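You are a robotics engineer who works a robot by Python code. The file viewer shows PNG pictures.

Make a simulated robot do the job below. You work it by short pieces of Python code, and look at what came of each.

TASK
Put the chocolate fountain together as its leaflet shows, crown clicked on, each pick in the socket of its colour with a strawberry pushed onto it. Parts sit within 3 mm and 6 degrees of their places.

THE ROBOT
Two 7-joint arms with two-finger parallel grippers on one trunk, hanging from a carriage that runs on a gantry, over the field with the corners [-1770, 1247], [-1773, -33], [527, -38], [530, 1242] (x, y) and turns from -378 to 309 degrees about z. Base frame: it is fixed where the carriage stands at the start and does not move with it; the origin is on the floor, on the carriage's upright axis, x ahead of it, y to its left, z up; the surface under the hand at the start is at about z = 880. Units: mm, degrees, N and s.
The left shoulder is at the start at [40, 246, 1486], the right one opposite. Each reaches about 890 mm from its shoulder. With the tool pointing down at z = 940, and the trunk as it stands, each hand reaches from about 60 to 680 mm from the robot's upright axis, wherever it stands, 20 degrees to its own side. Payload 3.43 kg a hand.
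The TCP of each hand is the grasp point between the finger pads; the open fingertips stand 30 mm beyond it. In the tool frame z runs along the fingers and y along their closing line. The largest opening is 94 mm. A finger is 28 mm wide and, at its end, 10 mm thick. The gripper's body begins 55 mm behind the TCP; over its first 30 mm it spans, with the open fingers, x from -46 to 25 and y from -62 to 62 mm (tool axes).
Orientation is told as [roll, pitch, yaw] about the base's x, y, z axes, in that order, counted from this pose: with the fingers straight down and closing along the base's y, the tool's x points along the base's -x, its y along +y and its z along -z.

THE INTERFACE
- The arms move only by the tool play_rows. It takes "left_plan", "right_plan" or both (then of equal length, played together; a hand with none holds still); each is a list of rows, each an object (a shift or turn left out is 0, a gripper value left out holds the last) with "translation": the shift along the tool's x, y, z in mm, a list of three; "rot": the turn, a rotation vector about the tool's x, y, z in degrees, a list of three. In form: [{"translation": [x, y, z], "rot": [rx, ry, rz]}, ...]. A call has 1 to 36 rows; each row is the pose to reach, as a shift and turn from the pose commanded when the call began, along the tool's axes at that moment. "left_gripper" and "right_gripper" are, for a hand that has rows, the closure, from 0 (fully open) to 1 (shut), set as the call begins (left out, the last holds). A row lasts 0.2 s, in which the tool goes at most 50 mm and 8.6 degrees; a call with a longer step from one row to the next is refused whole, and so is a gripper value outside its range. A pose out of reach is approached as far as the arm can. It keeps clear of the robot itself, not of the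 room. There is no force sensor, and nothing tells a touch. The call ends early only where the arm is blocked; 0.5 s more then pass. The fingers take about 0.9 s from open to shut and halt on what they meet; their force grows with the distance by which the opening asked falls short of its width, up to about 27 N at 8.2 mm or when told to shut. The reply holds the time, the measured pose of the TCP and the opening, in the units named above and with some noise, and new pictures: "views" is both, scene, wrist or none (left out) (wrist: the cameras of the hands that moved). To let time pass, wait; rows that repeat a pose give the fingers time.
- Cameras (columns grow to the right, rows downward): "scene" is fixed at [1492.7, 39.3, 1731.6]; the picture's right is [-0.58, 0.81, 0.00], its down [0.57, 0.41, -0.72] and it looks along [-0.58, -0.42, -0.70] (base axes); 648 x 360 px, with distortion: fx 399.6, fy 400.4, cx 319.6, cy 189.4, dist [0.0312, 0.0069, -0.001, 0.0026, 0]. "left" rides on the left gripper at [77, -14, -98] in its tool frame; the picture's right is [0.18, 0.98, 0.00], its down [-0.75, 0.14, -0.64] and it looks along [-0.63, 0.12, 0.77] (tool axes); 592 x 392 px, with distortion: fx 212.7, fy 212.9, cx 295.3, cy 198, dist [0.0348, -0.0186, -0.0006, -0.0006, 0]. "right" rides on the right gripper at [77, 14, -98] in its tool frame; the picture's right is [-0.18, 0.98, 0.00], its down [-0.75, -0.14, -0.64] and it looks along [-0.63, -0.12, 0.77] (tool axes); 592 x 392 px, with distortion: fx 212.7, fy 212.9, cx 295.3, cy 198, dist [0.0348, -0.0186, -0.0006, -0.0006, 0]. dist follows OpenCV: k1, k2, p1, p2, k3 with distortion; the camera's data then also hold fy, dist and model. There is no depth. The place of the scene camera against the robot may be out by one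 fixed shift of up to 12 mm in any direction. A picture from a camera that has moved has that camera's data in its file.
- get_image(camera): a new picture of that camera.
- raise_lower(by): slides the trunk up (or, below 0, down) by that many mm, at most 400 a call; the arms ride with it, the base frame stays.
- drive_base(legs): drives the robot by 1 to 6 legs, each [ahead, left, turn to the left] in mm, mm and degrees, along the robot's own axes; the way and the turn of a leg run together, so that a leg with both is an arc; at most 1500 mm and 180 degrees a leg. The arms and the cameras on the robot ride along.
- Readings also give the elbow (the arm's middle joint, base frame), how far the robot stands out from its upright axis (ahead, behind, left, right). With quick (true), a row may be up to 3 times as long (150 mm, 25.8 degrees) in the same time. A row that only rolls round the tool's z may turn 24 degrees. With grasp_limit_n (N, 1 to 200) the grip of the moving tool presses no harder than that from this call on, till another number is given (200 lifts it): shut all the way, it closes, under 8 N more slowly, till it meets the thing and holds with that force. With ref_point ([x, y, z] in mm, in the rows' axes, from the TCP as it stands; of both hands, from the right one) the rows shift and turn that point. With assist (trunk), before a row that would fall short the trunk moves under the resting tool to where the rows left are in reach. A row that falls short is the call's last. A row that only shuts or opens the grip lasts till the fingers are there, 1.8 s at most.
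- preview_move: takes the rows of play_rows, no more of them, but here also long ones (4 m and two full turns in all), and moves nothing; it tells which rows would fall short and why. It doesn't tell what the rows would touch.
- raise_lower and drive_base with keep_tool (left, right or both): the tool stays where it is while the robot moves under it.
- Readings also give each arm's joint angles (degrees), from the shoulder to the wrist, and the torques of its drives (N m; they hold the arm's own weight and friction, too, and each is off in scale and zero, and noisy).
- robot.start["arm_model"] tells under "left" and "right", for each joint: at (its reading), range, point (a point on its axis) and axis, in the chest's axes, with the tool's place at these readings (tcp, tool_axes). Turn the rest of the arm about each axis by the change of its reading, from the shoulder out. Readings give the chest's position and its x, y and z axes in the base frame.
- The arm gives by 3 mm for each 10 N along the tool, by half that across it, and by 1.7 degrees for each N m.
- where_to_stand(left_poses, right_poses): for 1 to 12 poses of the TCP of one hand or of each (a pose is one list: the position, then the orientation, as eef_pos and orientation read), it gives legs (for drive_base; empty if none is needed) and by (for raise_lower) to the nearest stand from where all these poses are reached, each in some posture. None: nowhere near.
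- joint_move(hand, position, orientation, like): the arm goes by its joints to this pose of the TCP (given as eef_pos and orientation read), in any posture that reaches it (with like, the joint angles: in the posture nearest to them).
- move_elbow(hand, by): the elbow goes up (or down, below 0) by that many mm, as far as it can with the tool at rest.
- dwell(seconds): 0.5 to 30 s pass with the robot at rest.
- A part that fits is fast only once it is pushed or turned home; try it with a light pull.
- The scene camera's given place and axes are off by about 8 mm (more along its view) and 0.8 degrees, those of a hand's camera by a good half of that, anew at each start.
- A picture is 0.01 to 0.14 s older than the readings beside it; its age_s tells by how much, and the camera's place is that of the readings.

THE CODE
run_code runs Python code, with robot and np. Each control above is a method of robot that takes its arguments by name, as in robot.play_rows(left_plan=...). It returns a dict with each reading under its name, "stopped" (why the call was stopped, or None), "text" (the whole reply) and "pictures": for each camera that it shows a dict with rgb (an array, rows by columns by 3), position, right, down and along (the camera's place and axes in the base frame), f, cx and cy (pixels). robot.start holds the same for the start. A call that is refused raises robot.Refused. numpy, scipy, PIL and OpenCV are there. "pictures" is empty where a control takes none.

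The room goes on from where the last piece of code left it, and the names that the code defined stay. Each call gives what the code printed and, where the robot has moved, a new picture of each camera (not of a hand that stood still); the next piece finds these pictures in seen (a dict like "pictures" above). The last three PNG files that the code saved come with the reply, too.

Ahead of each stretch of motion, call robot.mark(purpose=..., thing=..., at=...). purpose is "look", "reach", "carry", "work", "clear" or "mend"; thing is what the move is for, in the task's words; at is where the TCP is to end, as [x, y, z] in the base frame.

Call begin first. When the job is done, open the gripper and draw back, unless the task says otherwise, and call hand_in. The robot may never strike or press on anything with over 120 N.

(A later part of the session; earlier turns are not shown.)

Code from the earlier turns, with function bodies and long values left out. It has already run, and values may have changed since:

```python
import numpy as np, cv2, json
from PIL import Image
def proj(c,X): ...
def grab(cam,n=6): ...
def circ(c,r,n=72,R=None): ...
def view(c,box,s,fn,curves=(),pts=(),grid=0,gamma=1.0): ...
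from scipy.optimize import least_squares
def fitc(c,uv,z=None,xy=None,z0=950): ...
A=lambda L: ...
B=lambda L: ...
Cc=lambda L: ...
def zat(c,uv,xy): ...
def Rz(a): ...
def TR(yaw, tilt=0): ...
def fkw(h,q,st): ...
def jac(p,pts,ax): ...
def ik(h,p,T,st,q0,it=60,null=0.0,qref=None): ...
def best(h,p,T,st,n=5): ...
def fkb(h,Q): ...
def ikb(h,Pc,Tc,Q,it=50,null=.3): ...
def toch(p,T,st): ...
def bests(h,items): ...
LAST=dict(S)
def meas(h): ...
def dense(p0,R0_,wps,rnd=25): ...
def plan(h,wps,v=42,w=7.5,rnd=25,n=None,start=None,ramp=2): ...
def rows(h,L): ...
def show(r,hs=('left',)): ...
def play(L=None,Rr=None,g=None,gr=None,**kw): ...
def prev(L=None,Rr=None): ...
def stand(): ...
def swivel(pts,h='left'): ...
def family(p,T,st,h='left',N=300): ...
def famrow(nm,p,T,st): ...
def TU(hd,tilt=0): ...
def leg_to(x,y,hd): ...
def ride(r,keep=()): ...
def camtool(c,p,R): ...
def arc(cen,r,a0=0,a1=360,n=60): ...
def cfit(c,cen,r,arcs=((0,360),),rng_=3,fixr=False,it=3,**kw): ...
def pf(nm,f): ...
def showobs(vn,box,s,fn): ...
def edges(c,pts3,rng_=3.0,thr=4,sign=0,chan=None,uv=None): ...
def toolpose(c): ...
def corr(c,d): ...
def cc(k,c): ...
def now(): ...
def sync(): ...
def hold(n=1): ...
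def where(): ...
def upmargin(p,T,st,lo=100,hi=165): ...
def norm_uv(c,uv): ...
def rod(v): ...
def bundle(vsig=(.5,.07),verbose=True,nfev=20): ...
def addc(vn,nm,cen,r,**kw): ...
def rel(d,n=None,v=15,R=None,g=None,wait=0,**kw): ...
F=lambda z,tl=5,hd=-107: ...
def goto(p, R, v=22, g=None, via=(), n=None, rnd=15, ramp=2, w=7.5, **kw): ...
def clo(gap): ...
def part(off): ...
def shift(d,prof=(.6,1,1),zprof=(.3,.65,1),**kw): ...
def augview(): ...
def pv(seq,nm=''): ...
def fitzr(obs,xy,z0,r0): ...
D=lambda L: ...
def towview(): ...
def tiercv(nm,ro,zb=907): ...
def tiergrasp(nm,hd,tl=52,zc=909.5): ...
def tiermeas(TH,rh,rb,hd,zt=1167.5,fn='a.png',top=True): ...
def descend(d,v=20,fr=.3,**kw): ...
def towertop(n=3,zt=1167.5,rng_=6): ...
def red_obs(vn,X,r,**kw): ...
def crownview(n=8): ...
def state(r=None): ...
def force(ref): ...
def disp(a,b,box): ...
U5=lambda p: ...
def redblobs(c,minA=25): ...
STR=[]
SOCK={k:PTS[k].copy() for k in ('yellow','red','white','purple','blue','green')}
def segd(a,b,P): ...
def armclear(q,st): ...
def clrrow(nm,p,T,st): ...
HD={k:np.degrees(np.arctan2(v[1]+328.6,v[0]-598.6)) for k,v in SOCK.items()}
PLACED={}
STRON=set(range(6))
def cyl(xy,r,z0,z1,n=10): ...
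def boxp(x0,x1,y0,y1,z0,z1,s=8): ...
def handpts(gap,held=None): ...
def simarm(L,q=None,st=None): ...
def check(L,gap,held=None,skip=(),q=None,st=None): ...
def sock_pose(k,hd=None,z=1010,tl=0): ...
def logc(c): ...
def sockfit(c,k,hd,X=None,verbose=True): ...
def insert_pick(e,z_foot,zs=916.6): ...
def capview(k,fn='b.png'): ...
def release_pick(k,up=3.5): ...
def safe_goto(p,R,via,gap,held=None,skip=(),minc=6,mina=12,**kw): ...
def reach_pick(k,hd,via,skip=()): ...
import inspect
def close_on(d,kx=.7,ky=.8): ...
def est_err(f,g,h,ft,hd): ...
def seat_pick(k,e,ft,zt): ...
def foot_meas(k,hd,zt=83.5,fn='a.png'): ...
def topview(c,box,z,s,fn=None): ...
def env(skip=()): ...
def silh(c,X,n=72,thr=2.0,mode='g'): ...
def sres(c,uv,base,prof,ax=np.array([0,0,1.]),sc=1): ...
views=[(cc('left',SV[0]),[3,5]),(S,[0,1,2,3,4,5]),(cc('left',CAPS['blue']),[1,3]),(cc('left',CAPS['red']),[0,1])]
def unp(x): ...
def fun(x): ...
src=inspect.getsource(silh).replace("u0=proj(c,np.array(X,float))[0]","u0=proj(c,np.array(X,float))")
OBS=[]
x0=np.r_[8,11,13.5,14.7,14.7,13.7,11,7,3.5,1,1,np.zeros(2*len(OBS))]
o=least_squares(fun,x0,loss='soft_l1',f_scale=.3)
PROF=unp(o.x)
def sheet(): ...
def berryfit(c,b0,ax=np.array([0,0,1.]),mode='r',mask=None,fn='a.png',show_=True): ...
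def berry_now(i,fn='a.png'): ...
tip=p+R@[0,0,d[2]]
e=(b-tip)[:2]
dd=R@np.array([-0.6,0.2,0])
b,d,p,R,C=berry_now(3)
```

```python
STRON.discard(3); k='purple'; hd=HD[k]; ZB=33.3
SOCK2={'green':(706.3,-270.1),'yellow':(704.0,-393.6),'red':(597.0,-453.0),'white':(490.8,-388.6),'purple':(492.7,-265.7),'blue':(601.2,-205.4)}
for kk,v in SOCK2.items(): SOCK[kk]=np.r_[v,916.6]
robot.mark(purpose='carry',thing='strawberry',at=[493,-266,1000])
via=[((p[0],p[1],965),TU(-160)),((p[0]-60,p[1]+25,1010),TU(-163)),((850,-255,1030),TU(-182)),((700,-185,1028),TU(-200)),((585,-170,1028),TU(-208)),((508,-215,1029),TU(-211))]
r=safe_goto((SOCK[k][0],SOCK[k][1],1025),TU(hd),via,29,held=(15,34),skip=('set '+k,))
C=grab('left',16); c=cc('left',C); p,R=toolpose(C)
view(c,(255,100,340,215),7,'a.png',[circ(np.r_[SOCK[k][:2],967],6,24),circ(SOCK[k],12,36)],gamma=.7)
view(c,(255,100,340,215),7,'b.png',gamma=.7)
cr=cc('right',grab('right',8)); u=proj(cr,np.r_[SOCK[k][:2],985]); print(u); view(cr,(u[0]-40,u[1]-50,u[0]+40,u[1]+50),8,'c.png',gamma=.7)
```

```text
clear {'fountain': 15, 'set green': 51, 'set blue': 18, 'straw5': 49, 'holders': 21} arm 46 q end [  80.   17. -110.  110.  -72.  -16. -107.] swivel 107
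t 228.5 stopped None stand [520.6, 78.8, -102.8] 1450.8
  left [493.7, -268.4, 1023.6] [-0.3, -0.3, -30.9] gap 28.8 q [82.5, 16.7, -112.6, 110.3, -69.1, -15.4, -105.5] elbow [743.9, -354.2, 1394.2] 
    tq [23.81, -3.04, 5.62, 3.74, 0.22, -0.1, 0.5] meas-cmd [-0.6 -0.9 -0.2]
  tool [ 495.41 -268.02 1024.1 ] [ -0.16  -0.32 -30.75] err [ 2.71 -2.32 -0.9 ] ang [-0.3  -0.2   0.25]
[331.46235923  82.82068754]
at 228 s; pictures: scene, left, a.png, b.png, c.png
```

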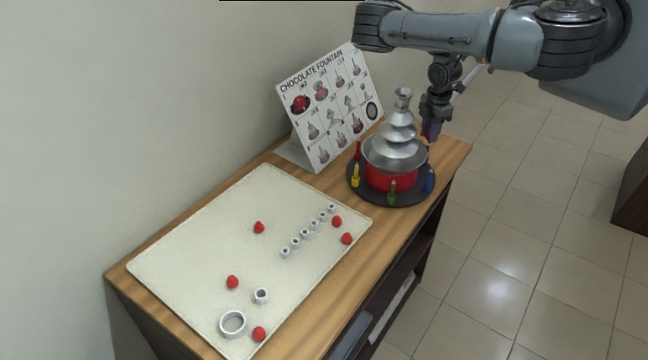

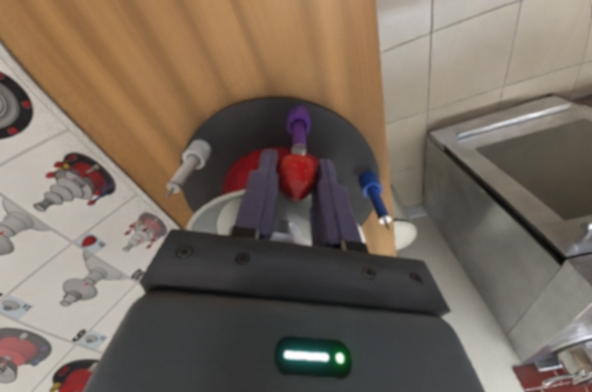

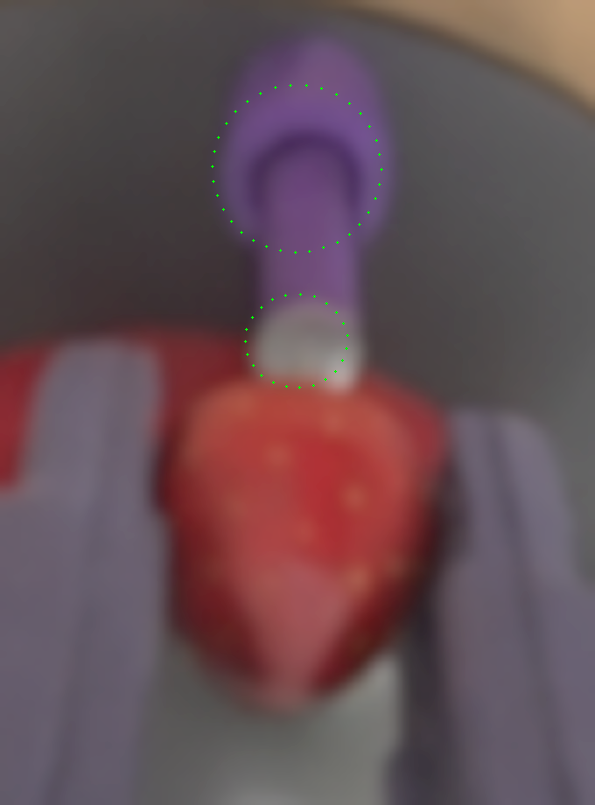

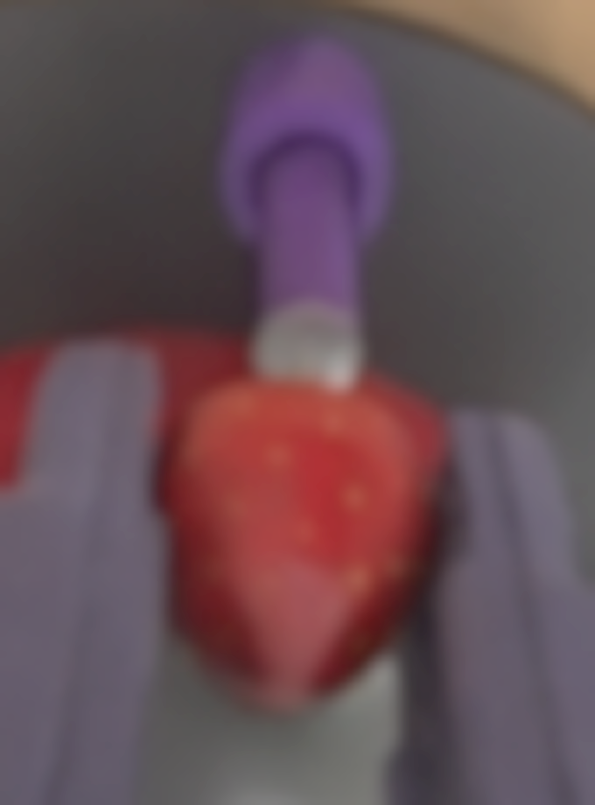

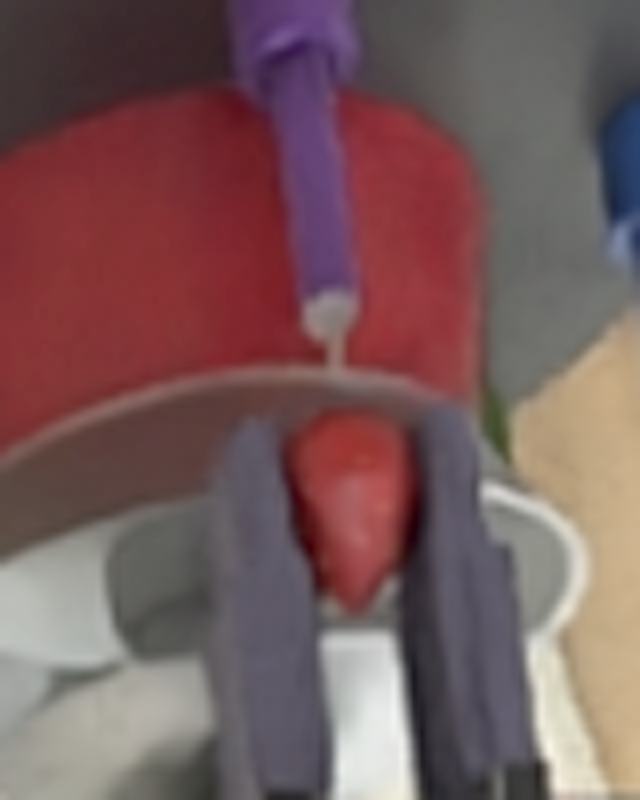

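```python
def cap_meas(k,hd,bt,fn='a.png',C=None):
    C=grab('left',16) if C is None else C; c=cc('left',C); p,R=toolpose(C)
    g=cfit(c,SOCK[k],12,rng_=3,thr=.3,arcs=((hd+55,hd+115),(hd-115,hd-55)),fixr=True); pf('sock out',g)
    f=cfit(c,np.r_[g[0][:2],967],6.2,rng_=3,thr=.5,arcs=((hd-110,hd+110),),fixr=True); pf('cap',f)
    b=p+R@np.array(bt); print('  berry foot',b.round(2),'cap-berry',(f[0]-b).round(2),'in tool',(R.T@np.r_[(f[0]-b)[:2],0]).round(2))
    view(c,(255,100,340,215),7,fn,[circ(f[0],6.2,24),circ(g[0],12,36)]+[circ(b+[0,0,h],r_,30) for h,r_ in list(zip(*PROF))[2::2]],gamma=.7)
    return f[0],g[0],b,c
BT=np.array([-0.8,0,33.3])
cap,so,b,c=cap_meas(k,hd,BT)
```

```text
sock out [ 493.91 -264.7   916.6 ] r 12.00 n 22 res 0.19
cap [ 494.25 -264.59  967.  ] r 6.20 n 42 res 0.21
  berry foot [ 496.22 -268.61  990.8 ] cap-berry [ -1.97   4.02 -23.8 ] in tool [ 3.74  2.45 -0.03]
at 228 s; pictures: a.png
```

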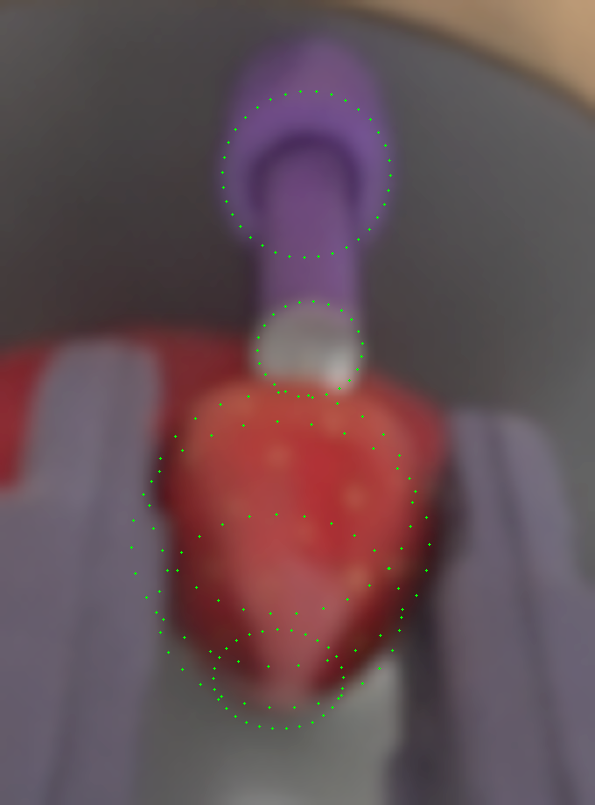

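```python
cr=cc('right',grab('right',16)); print(np.round(cr['position'],1))
u=proj(cr,np.r_[SOCK[k][:2],975])
view(cr,(u[0]-30,u[1]-45,u[0]+30,u[1]+50),10,'c.png',[circ(cap,6.2,24),circ(so,12,36),np.c_[np.full(30,cap[0]),np.full(30,cap[1]),np.linspace(917,1030,30)]]+[circ(b+[0,0,h],r_,30) for h,r_ in list(zip(*PROF))[2::2]],gamma=.8)
view(cr,(u[0]-30,u[1]-45,u[0]+30,u[1]+50),10,'b.png',gamma=.8)
```

```text
[ 139.1 -193.  1168.1]
at 228 s; pictures: c.png, b.png
```

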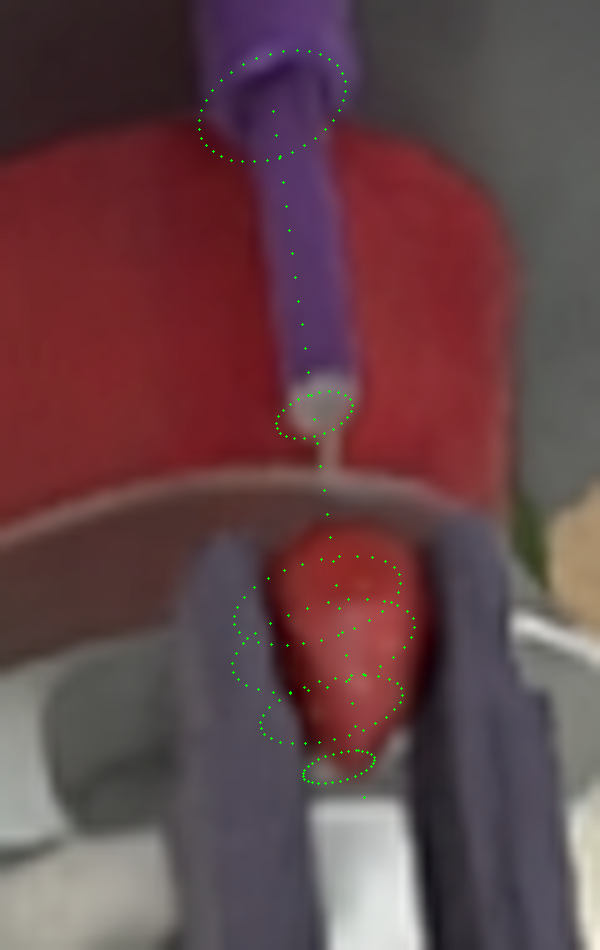

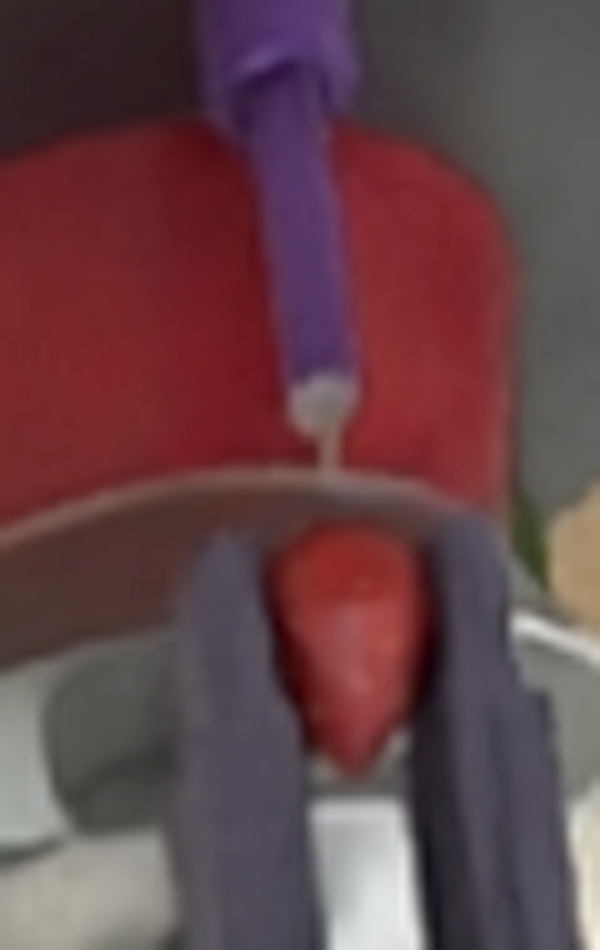

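```python
BT=np.array([0,0.4,34.3]); p,R=toolpose(grab('left',2)); b=p+R@BT; e=(cap-b)[:2]; print(e)
ref=state()
r=shift(np.r_[e*.9,-5],prof=(.7,1,1),zprof=(.3,.7,1)); force(ref)
cap2,so2,b,c=cap_meas(k,hd,BT); print('by socket',(so2+(cap-so)-b).round(2))
```

```text
[-1.4862724   3.27235641]
t 229.4 stopped None stand [520.6, 78.8, -102.8] 1450.8
  left [492.4, -265.2, 1018.2] [-0.2, -0.3, -30.9] gap 28.8 q [81.9, 16.2, -112.9, 109.9, -68.9, -16.1, -105.3] elbow [742.3, -354.6, 1393.3] 
    tq [23.49, -2.73, 6.03, 3.54, 0.51, -0.12, 0.39] meas-cmd [-0.5 -0.6 -0.6]
   push up on tool -0.3 N; fk z moved -4.82; read z 1018.2 cam z 1018.85
sock out [ 492.76 -265.07  916.6 ] r 12.00 n 23 res 0.10
cap [ 493.   -264.87  967.  ] r 6.20 n 30 res 0.17
  berry foot [ 492.78 -264.85  984.55] cap-berry [  0.22  -0.02 -17.55] in tool [-0.2  0.1  0. ]
by socket [  0.31  -0.11 -17.55]
at 229 s; pictures: scene, left, a.png
```

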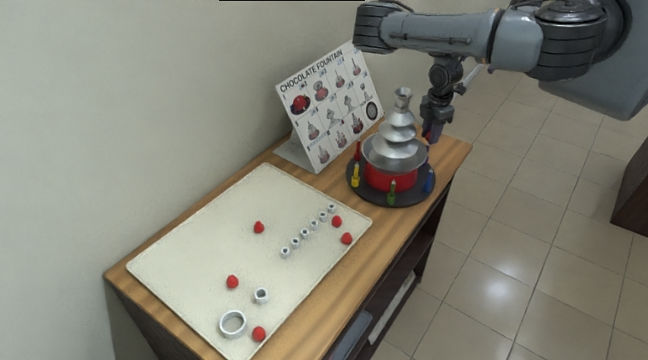

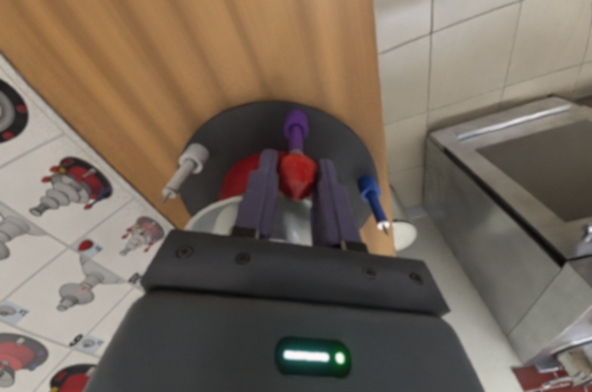

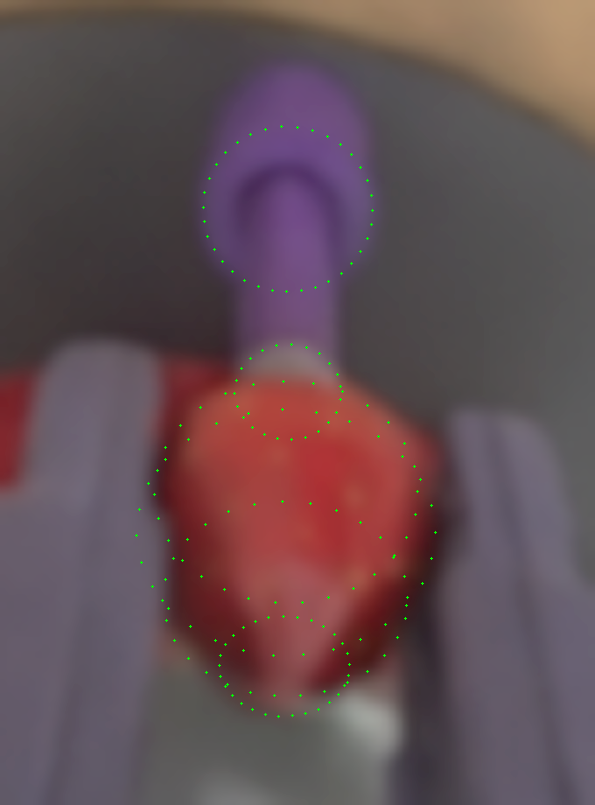

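```python
robot.mark(purpose='work',thing='strawberry',at=[493,-265,1001])
ref=state(); A0=grab('left',8)
r=shift([0,0,-8.5],prof=(1,1,1),zprof=(.4,.75,1)); fz=force(ref)
def side(k,fn='c.png'):
    cr=cc('right',grab('right',12)); u=proj(cr,np.r_[SOCK[k][:2],975]); view(cr,(u[0]-30,u[1]-45,u[0]+30,u[1]+50),8,fn,gamma=.8)
def near(fn='a.png'):
    C=grab('left',8); view(cc('left',C),(255,105,340,215),7,fn,gamma=.7); return C
A1=near(); side(k)
```

```text
t 230.5 stopped None stand [520.6, 78.8, -102.8] 1450.8
  left [492.8, -265.0, 1009.0] [-0.2, -0.3, -30.9] gap 28.8 q [81.0, 15.9, -113.5, 108.8, -68.1, -16.8, -106.1] elbow [736.4, -355.1, 1384.9] 
    tq [23.86, -2.69, 5.7, 3.95, 0.49, -0.05, 0.45] meas-cmd [-0.1 -0.4 -1.3]
   push up on tool 0.0 N; fk z moved -8.80; read z 1009.0 cam z 1009.39
at 230 s; pictures: scene, left, a.png, c.png
```

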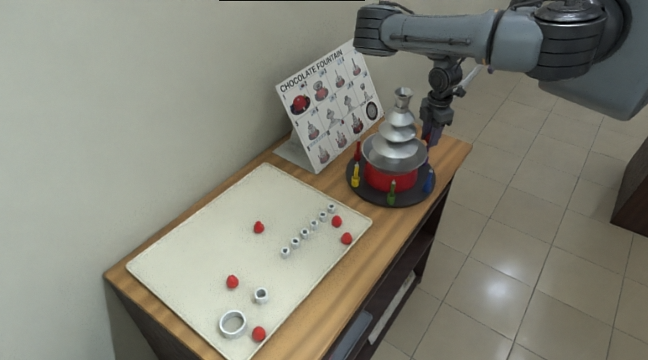

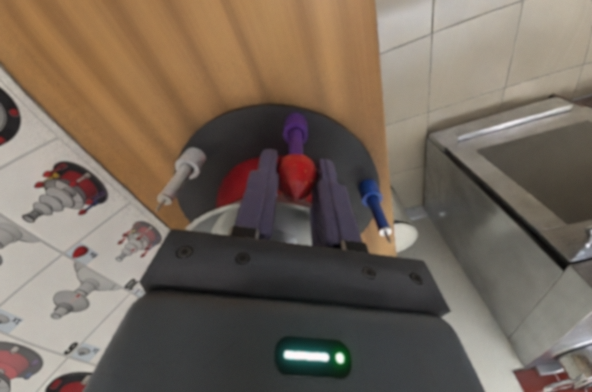

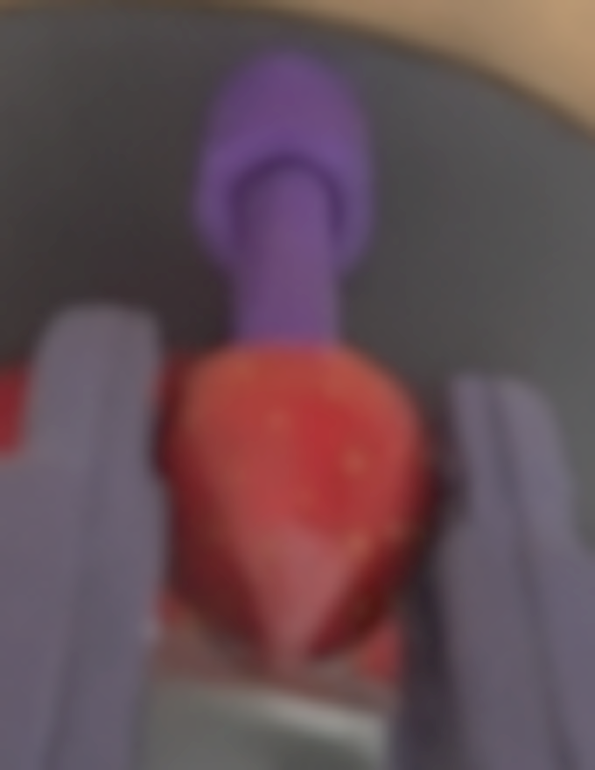

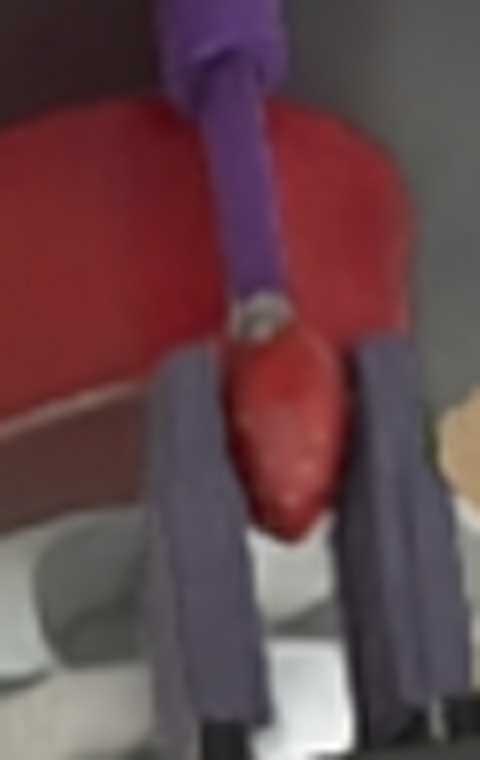

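```python
r=shift([0,0,-10.5],prof=(1,1,1),zprof=(.45,.8,1)); fz=force(ref)
A2=near(); side(k)
```

```text
t 231.3 stopped None stand [520.6, 78.8, -102.8] 1450.9
  left [492.0, -265.3, 999.8] [-0.1, -0.3, -31.0] gap 28.8 q [80.0, 15.7, -114.2, 107.4, -67.1, -17.1, -107.4] elbow [738.4, -349.4, 1378.0] 
    tq [24.25, -3.4, 5.7, 2.17, 0.7, -0.23, 0.4] meas-cmd [-0.9 -0.7 -0. ]
   push up on tool 0.6 N; fk z moved -19.00; read z 999.8 cam z 1000.23
at 231 s; pictures: scene, left, a.png, c.png
```

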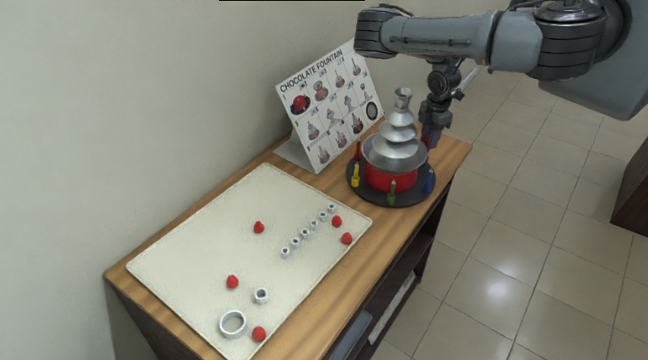

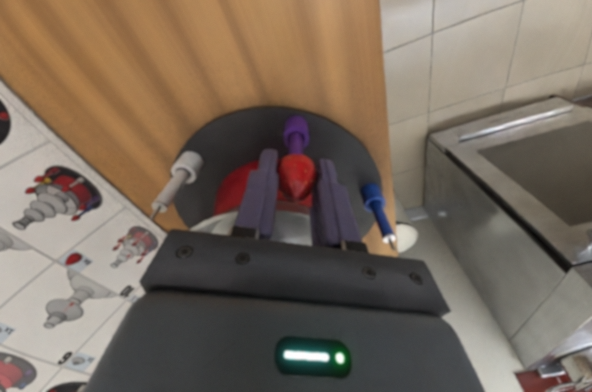

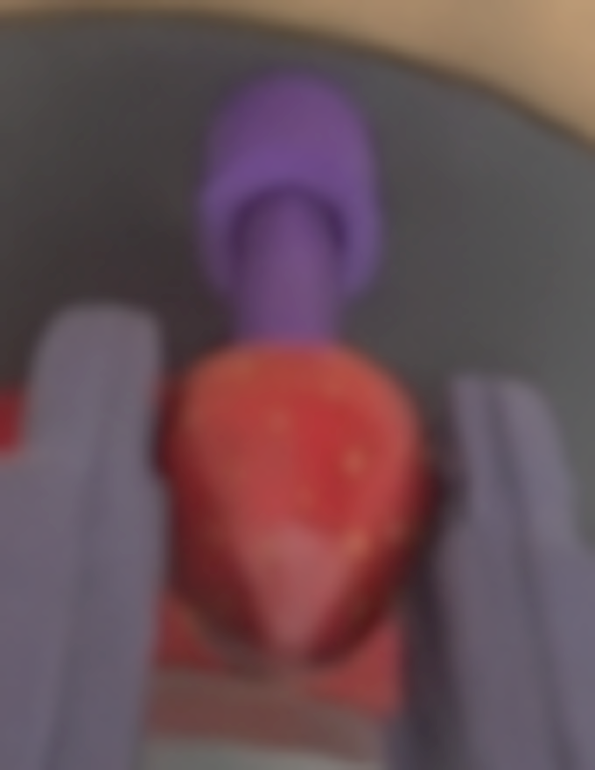

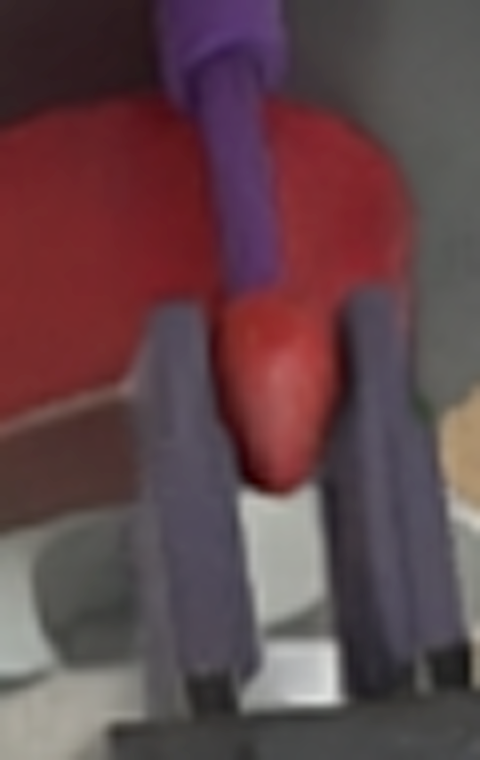

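```python
r=shift([0,0,-3.5],prof=(1,1),zprof=(.7,1)); fz=force(ref)
A3=near(); side(k)
print(disp(A2,A3,(284,160,310,195)))
```

```text
t 231.8 stopped None stand [520.6, 78.8, -102.8] 1451.0
  left [491.6, -265.7, 999.4] [-0.2, -0.3, -31.0] gap 28.9 q [80.0, 15.6, -114.2, 107.3, -67.0, -17.3, -107.4] elbow [738.9, -348.3, 1379.1] 
    tq [19.86, -2.66, 4.43, 1.87, 0.8, -0.28, 0.39] meas-cmd [-1.3 -1.1  3.1]
   push up on tool 9.0 N; fk z moved -18.98; read z 999.4 cam z 998.18
(array([-0.06,  0.92]), 0.956)
at 232 s; pictures: scene, a.png, c.png
```

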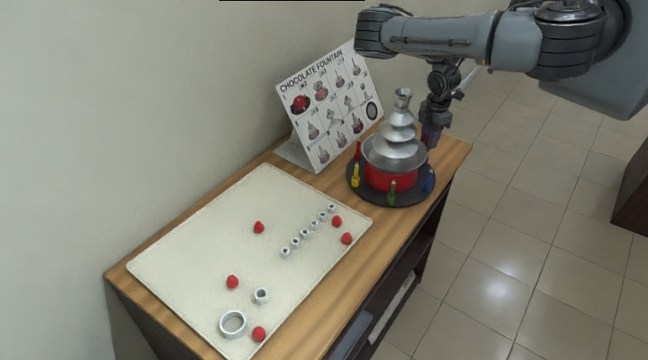

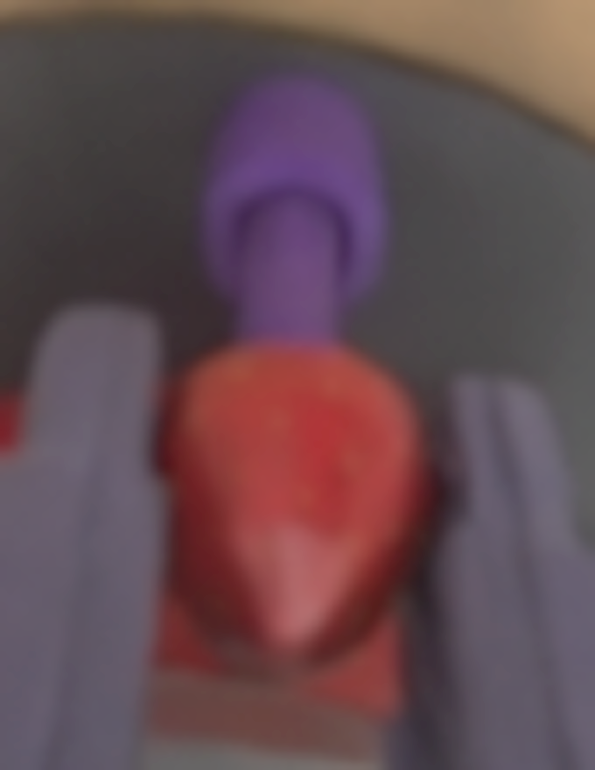

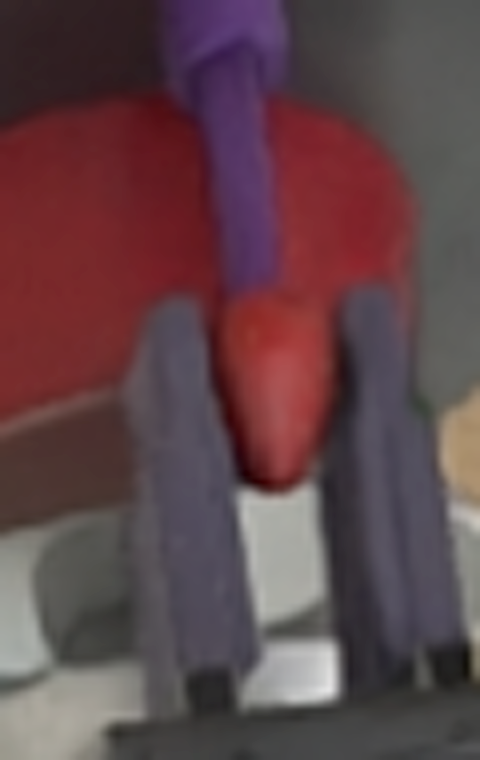

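```python
r=shift([0,0,13],prof=(1,1,1),zprof=(.35,.75,1)); fz=force(ref)
A4=near(); side(k)
```

```text
t 232.7 stopped None stand [520.6, 78.8, -102.8] 1450.8
  left [492.0, -267.3, 1009.2] [0.0, -0.3, -31.0] gap 28.8 q [80.9, 15.9, -113.4, 108.2, -68.0, -16.3, -106.8] elbow [737.6, -352.2, 1384.8] 
    tq [25.1, -2.74, 6.29, 2.43, 0.55, -0.33, 0.4] meas-cmd [-0.9 -2.7 -0.1]
   push up on tool -1.8 N; fk z moved -9.66; read z 1009.2 cam z 1008.03
at 233 s; pictures: scene, left, a.png, c.png
```

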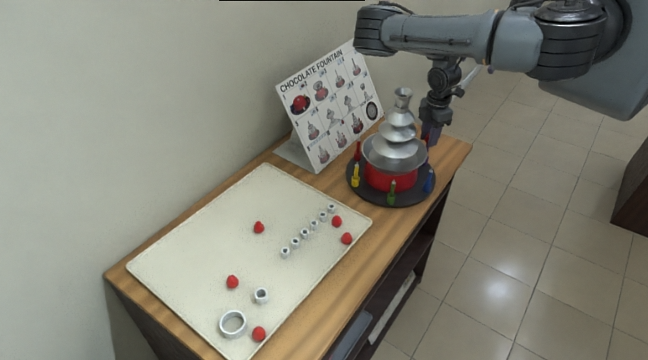

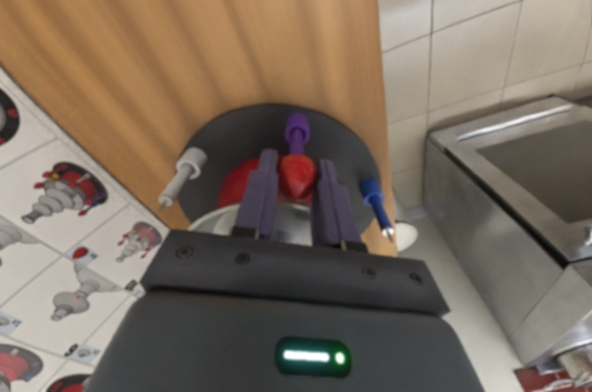

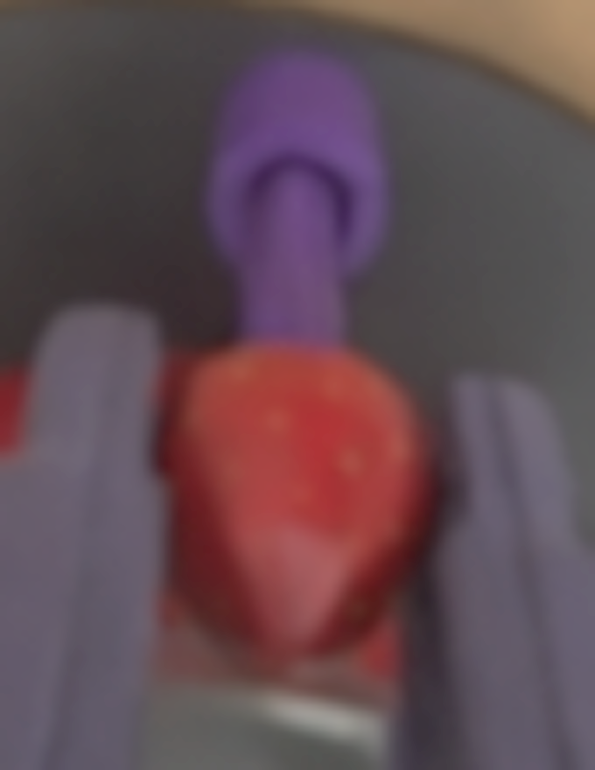

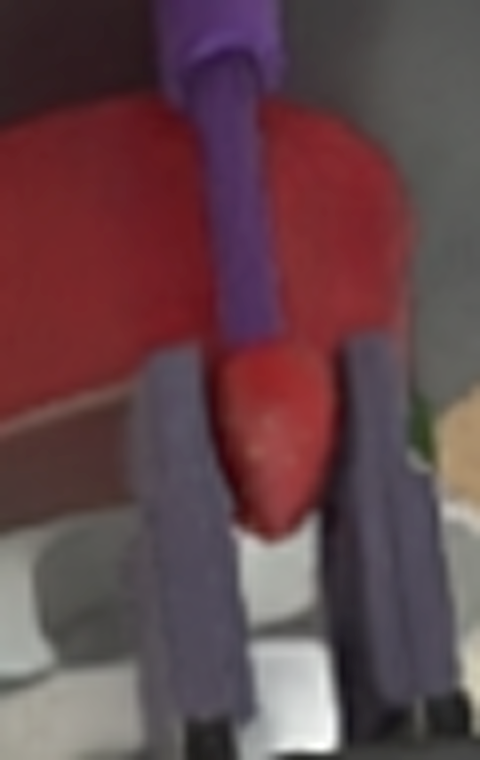

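```python
r=shift([0,0,-13.3],prof=(1,1,1),zprof=(.45,.8,1)); fz=force(ref)
A5=near(); side(k); print(disp(A3,A5,(284,160,310,195)))
```

```text
t 233.5 stopped None stand [520.6, 78.8, -102.8] 1451.1
  left [492.5, -267.3, 999.0] [-0.1, -0.3, -31.0] gap 28.8 q [79.9, 15.6, -114.1, 107.1, -67.1, -17.1, -107.6] elbow [740.5, -348.4, 1380.2] 
    tq [21.01, -1.93, 4.84, 1.9, 0.94, -0.43, 0.36] meas-cmd [-0.4 -2.7  3. ]
   push up on tool 6.8 N; fk z moved -19.22; read z 999.0 cam z 999.46
(array([ 0.15, -0.25]), 0.978)
at 234 s; pictures: scene, left, a.png, c.png
```

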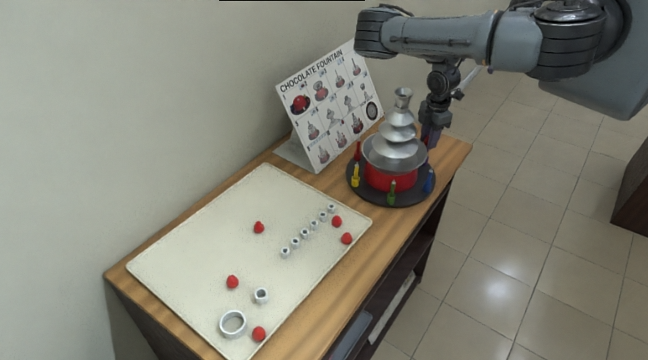

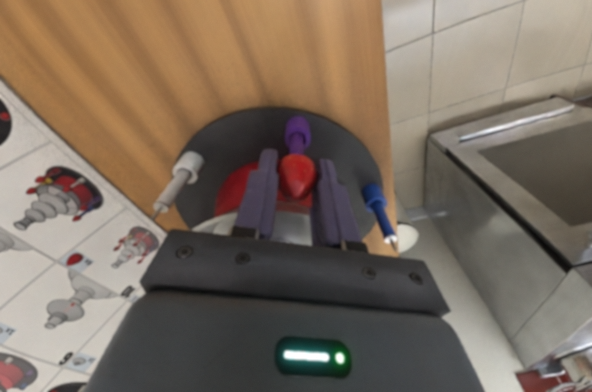

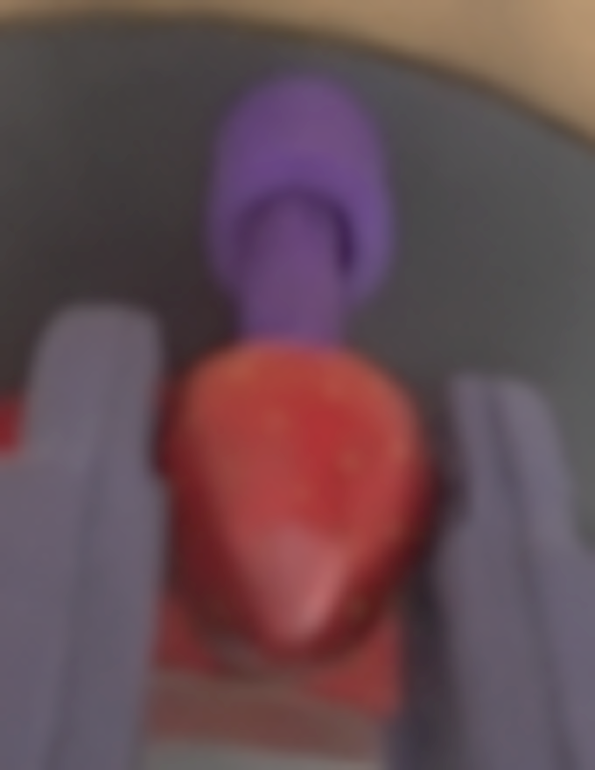

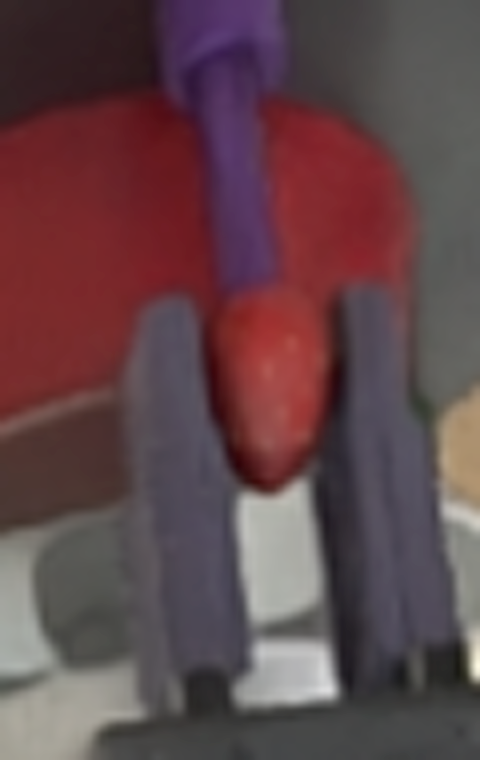

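```python
print(LAST['time_s'],LAST['left_finger_gap'],PLACED,STRON); where()
BERRY={}
def release_berry(k,up=2.5):
    robot.mark(purpose='clear',thing='strawberry',at=np.r_[SOCK[k][:2],1040].round().tolist())
    r=rel([0,0,up],n=1,g=clo(52),wait=2); PLACED[k]=2
    BERRY[k]=grab('left',8); view(cc('left',BERRY[k]),(245,105,350,215),6,'b.png',gamma=.7)
def reach_berry(i,hp,via,skip=()):
    robot.mark(purpose='reach',thing='strawberry',at=[round(STR[i][0]),round(STR[i][1]),917])
    r=safe_goto((STR[i][0],STR[i][1],958),TU(hp),via,52,skip=skip)
    if r is None: return None
    b,d,p,R,C=berry_now(i,'c.png')
    tip=p+R@[0,0,d[2]]; e=(b-tip)[:2]
    if np.linalg.norm(e)>7: print('large offset, not descending',e); return None
    r=descend([e[0]*.9,e[1]*.9,916.5-p[2]],v=16)
    return berry_now(i)
release_berry('purple'); side('purple')
p,R=now(); i=5; hp=-150
via=[((p[0],p[1],1038),TU(-211)),((508,-212,1034),TU(-211)),((590,-176,1028),TU(-206)),((700,-190,1028),TU(-196)),((900,-300,1030),TU(-172)),((STR[i][0]-15,STR[i][1]+7,1000),TU(hp))]
L=plan('left',via+[((STR[i][0],STR[i][1],958),TU(hp))],v=40,rnd=25,w=7.5)
mc,ac,Q=check(L,52); print(Q[:,6].round()); prev(L)
```

```text
233.5 28.8 {'green': 1, 'yellow': 1, 'red': 1, 'white': 1, 'purple': 1, 'blue': 1} {0, 1, 2, 4, 5}
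  tool [ 492.09 -267.73  999.46] [ -0.11  -0.29 -30.99] vs cmd [-0.84 -3.18  3.44]
t 234.3 stopped None stand [520.6, 78.8, -102.8] 1450.7
  left [490.9, -265.6, 998.0] [-0.1, -0.3, -31.0] gap 52.1 q [79.9, 15.6, -114.1, 106.9, -67.0, -17.2, -107.7] elbow [738.5, -350.9, 1376.5] 
    tq [23.88, -3.03, 5.84, 4.11, 0.52, -0.1, 0.41] meas-cmd [-2.  -1.  -0.5]
  clear {'fountain': 15, 'set green': 33, 'set purple': 6, 'set blue': 18, 'straw5': 23, 'holders': 39} arm 42 q end [  66.   58. -130.   27.  -39.   41. -143.] swivel 177
[-107. -103.  -97.  -93.  -90.  -91.  -95. -101. -108. -115. -121. -126. -130. -133. -136. -139. -142. -144. -146. -147. -148. -147. -145. -143.]
24 rows: every row is in reach
at 234 s; pictures: scene, left, b.png, c.png
```

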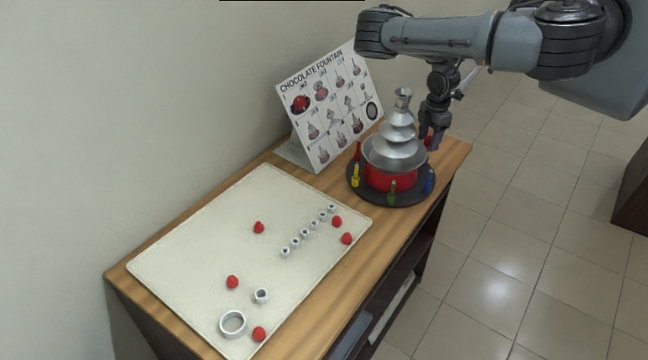

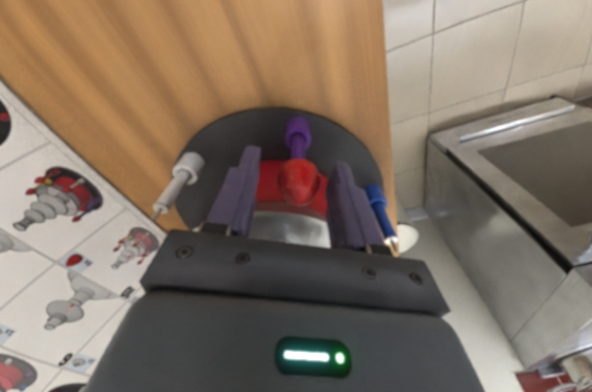

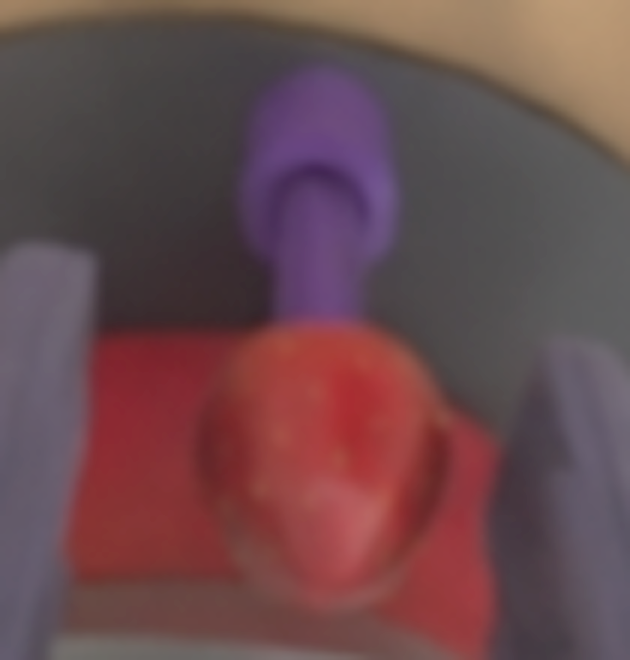

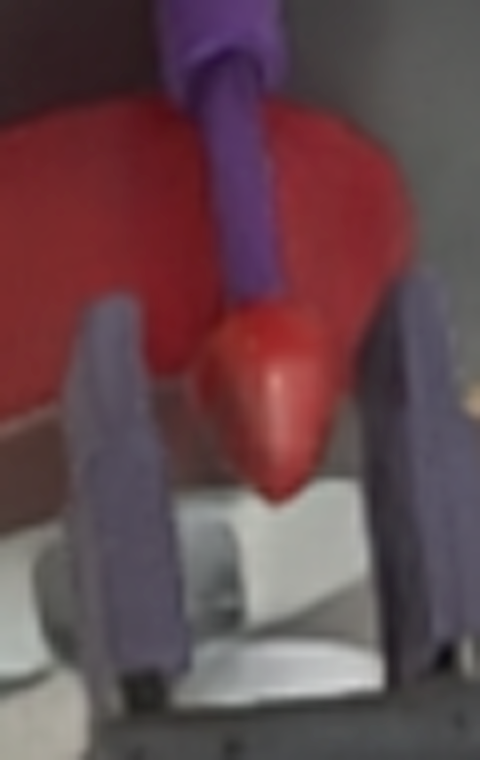

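```python
Cn=grab('left',16); ims=[]
for C_ in (A3,A5,Cn):
    c_=cc('left',C_); p_,R_=toolpose(C_)
    g=cfit(c_,SOCK['purple'],12,rng_=3,thr=.3,arcs=((hd+55,hd+115),(hd-115,hd-55)),fixr=True)
    print('tool',p_.round(1),'sock',g[0].round(1),'sock in tool',(R_.T@(g[0]-p_)).round(1))
    b_=np.r_[g[0][:2],967]
    ims.append(view(c_,(268,112,326,215),7,None,[circ(g[0],12,36)]+[circ(b_+[0,0,h],r_,30) for h,r_ in list(zip(*PROF))[2::2]],gamma=.7))
Image.fromarray(np.hstack(ims)).save('a.png')
print('socket',disp(A5,Cn,(282,114,314,146)),'berry',disp(A5,Cn,(286,158,310,196)))
```

```text
tool [ 493.  -266.1  998.2] sock [ 492.7 -265.   916.6] sock in tool [ 1.3  1.  81.6]
tool [ 492.1 -267.7  999.5] sock [ 492.2 -265.9  916.6] sock in tool [ 1.2  1.8 82.9]
tool [ 492.  -266.6  998. ] sock [ 493.  -264.7  916.6] sock in tool [ 0.6  2.  81.4]
socket (array([0.49, 0.69]), 0.925) berry (array([3.65, 5.05]), 0.819)
at 234 s; pictures: a.png
```

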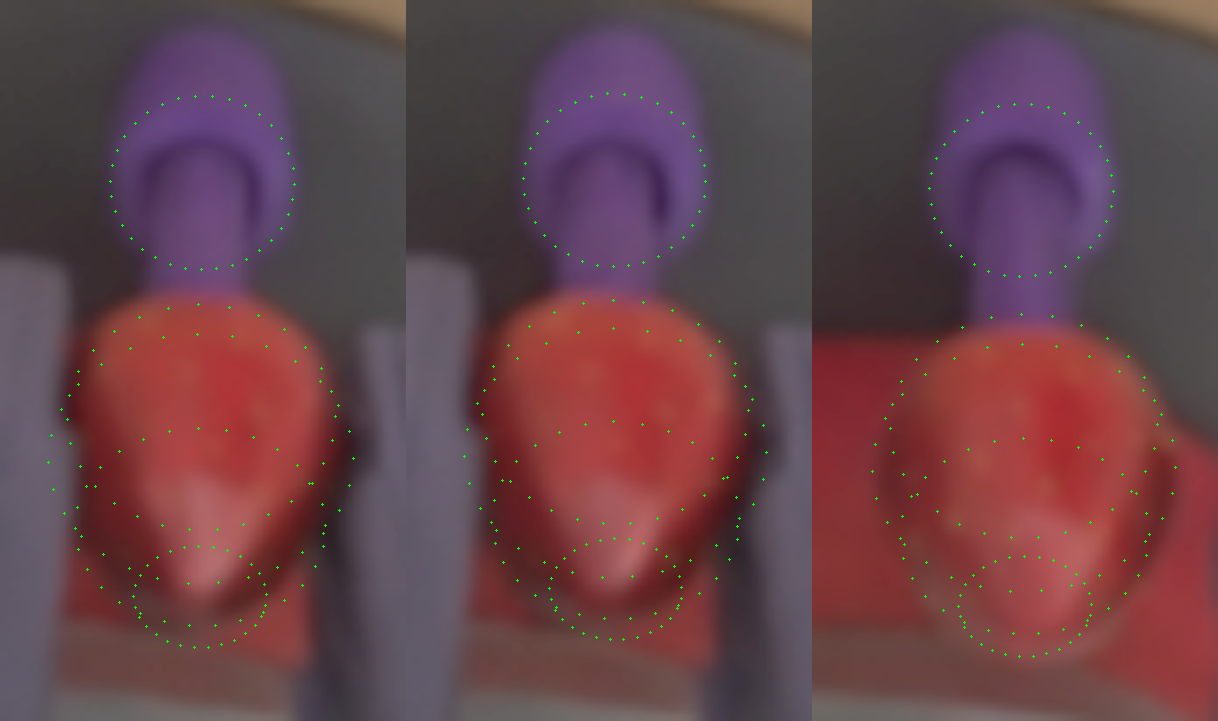

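```python
p,R=now()
def via_front(p,i,hp): return [((p[0],p[1],1042),TU(-211)),((506,-210,1036),TU(-211)),((590,-176,1028),TU(-206)),((700,-190,1028),TU(-196)),((900,-300,1030),TU(-172)),((STR[i][0]-15,STR[i][1]+7,1000),TU(hp))]
for i,hp in ((5,-150),(4,-90),(2,-150)):
    via=via_front(p,i,hp)
    L=plan('left',via+[((STR[i][0],STR[i][1],958),TU(hp)),((STR[i][0],STR[i][1],915),TU(hp))],v=40,rnd=25,w=7.5)
    print(i); mc,ac,Q=check(L,52); print(Q[-4:].round()); prev(L)
```

```text
5
  clear {'fountain': 15, 'set green': 33, 'set purple': 8, 'set blue': 18, 'straw5': 11, 'holders': 25} arm 42 q end [  51.   49. -138.   10.  -16.   54. -121.] swivel -96
[[  78.   67. -129.   43.  -47.   30. -147.]
 [  65.   58. -130.   27.  -38.   41. -142.]
 [  56.   51. -133.   15.  -29.   50. -133.]
 [  51.   49. -138.   10.  -16.   54. -121.]]
25 rows: every row is in reach
4
  clear {'fountain': 15, 'set green': 33, 'set purple': 8, 'set blue': 18, 'straw4': 11, 'holders': 15, 'rim': 5} arm 42 q end [  62.   74. -141.   46.  -15.   35.  -73.] swivel 172
[[  89.   89. -137.   61.  -46.   21.  -97.]
 [  77.   80. -143.   54.  -29.   31.  -84.]
 [  67.   76. -142.   49.  -19.   34.  -76.]
 [  62.   74. -141.   46.  -15.   35.  -73.]]
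28 rows: every row is in reach
2
  clear {'fountain': 15, 'set green': 33, 'set purple': 8, 'set blue': 18, 'straw2': 11, 'holders': 59} arm 42 q end [  69.   49. -124.   40.  -43.   25. -131.] swivel 154
[[  83.   60. -123.   60.  -53.   15. -131.]
 [  77.   55. -124.   50.  -48.   20. -132.]
 [  72.   51. -124.   44.  -45.   23. -131.]
 [  69.   49. -124.   40.  -43.   25. -131.]]
23 rows: every row is in reach
at 234 s; pictures: scene
```

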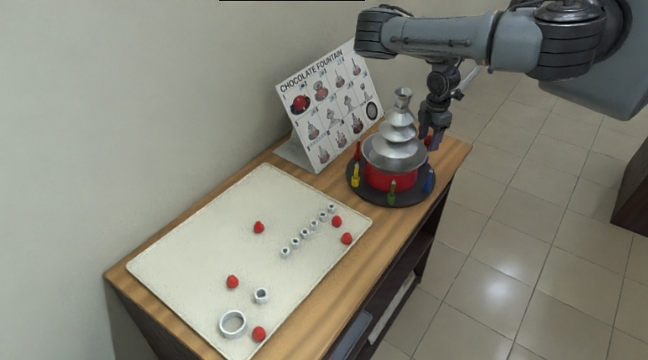

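```python
i=5; hp=-150; p,R=now()
robot.mark(purpose='reach',thing='strawberry',at=[round(STR[i][0]),round(STR[i][1]),917])
via=via_front(p,i,hp)[:-1]
r=safe_goto((STR[i][0]+2,STR[i][1],1028),TU(hp),via,52)
if r:
    ride(robot.raise_lower(by=-70)); sync()
    b,d,p,R,C=berry_now(i,'c.png')
    tip=p+R@[0,0,d[2]]; e=(b-tip)[:2]; print('e',e)
```

```text
clear {'fountain': 15, 'set green': 33, 'set purple': 8, 'set blue': 18} arm 42 q end [  81.   67. -128.   39.  -55.   31. -154.] swivel 156
t 239.5 stopped None stand [520.6, 78.8, -102.8] 1449.6
  left [1179.1, -447.3, 1026.8] [-0.2, 0.3, 29.8] gap 52.1 q [79.6, 69.0, -122.5, 39.9, -56.6, 28.5, -156.3] elbow [1017.1, -225.1, 1407.3] 
    tq [17.8, 1.4, 3.07, -2.96, 0.39, -0.07, 0.51] meas-cmd [-1.2  0.8 -1.7]
  tool [1179.49 -447.42 1027.23] [-0.18  0.24 29.81] err [ 0.1   2.67 -0.77] ang [-0.28  0.12 -0.19]
t 241.1 stopped None stand [520.6, 78.8, -102.8] 1380.9
  left [1181.0, -448.3, 957.3] [-0.3, 0.3, 29.8] gap 52.1 q [79.6, 68.9, -122.9, 39.7, -56.4, 28.8, -156.2] elbow [1017.2, -226.5, 1338.0] 
    tq [16.41, 0.66, 2.97, -3.52, 0.57, 0.01, 0.55] meas-cmd [0. 0. 0.]
  berry [1179.75 -450.39  883.  ] scale 0.968 n 53 res 0.45
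  tool [1180.86 -448.26  957.9 ] berry(h10) in tool [ 1.72 -1.09 64.91]
e [-0.9495293  -1.80128958]
at 241 s; pictures: scene, right, left, c.png
```

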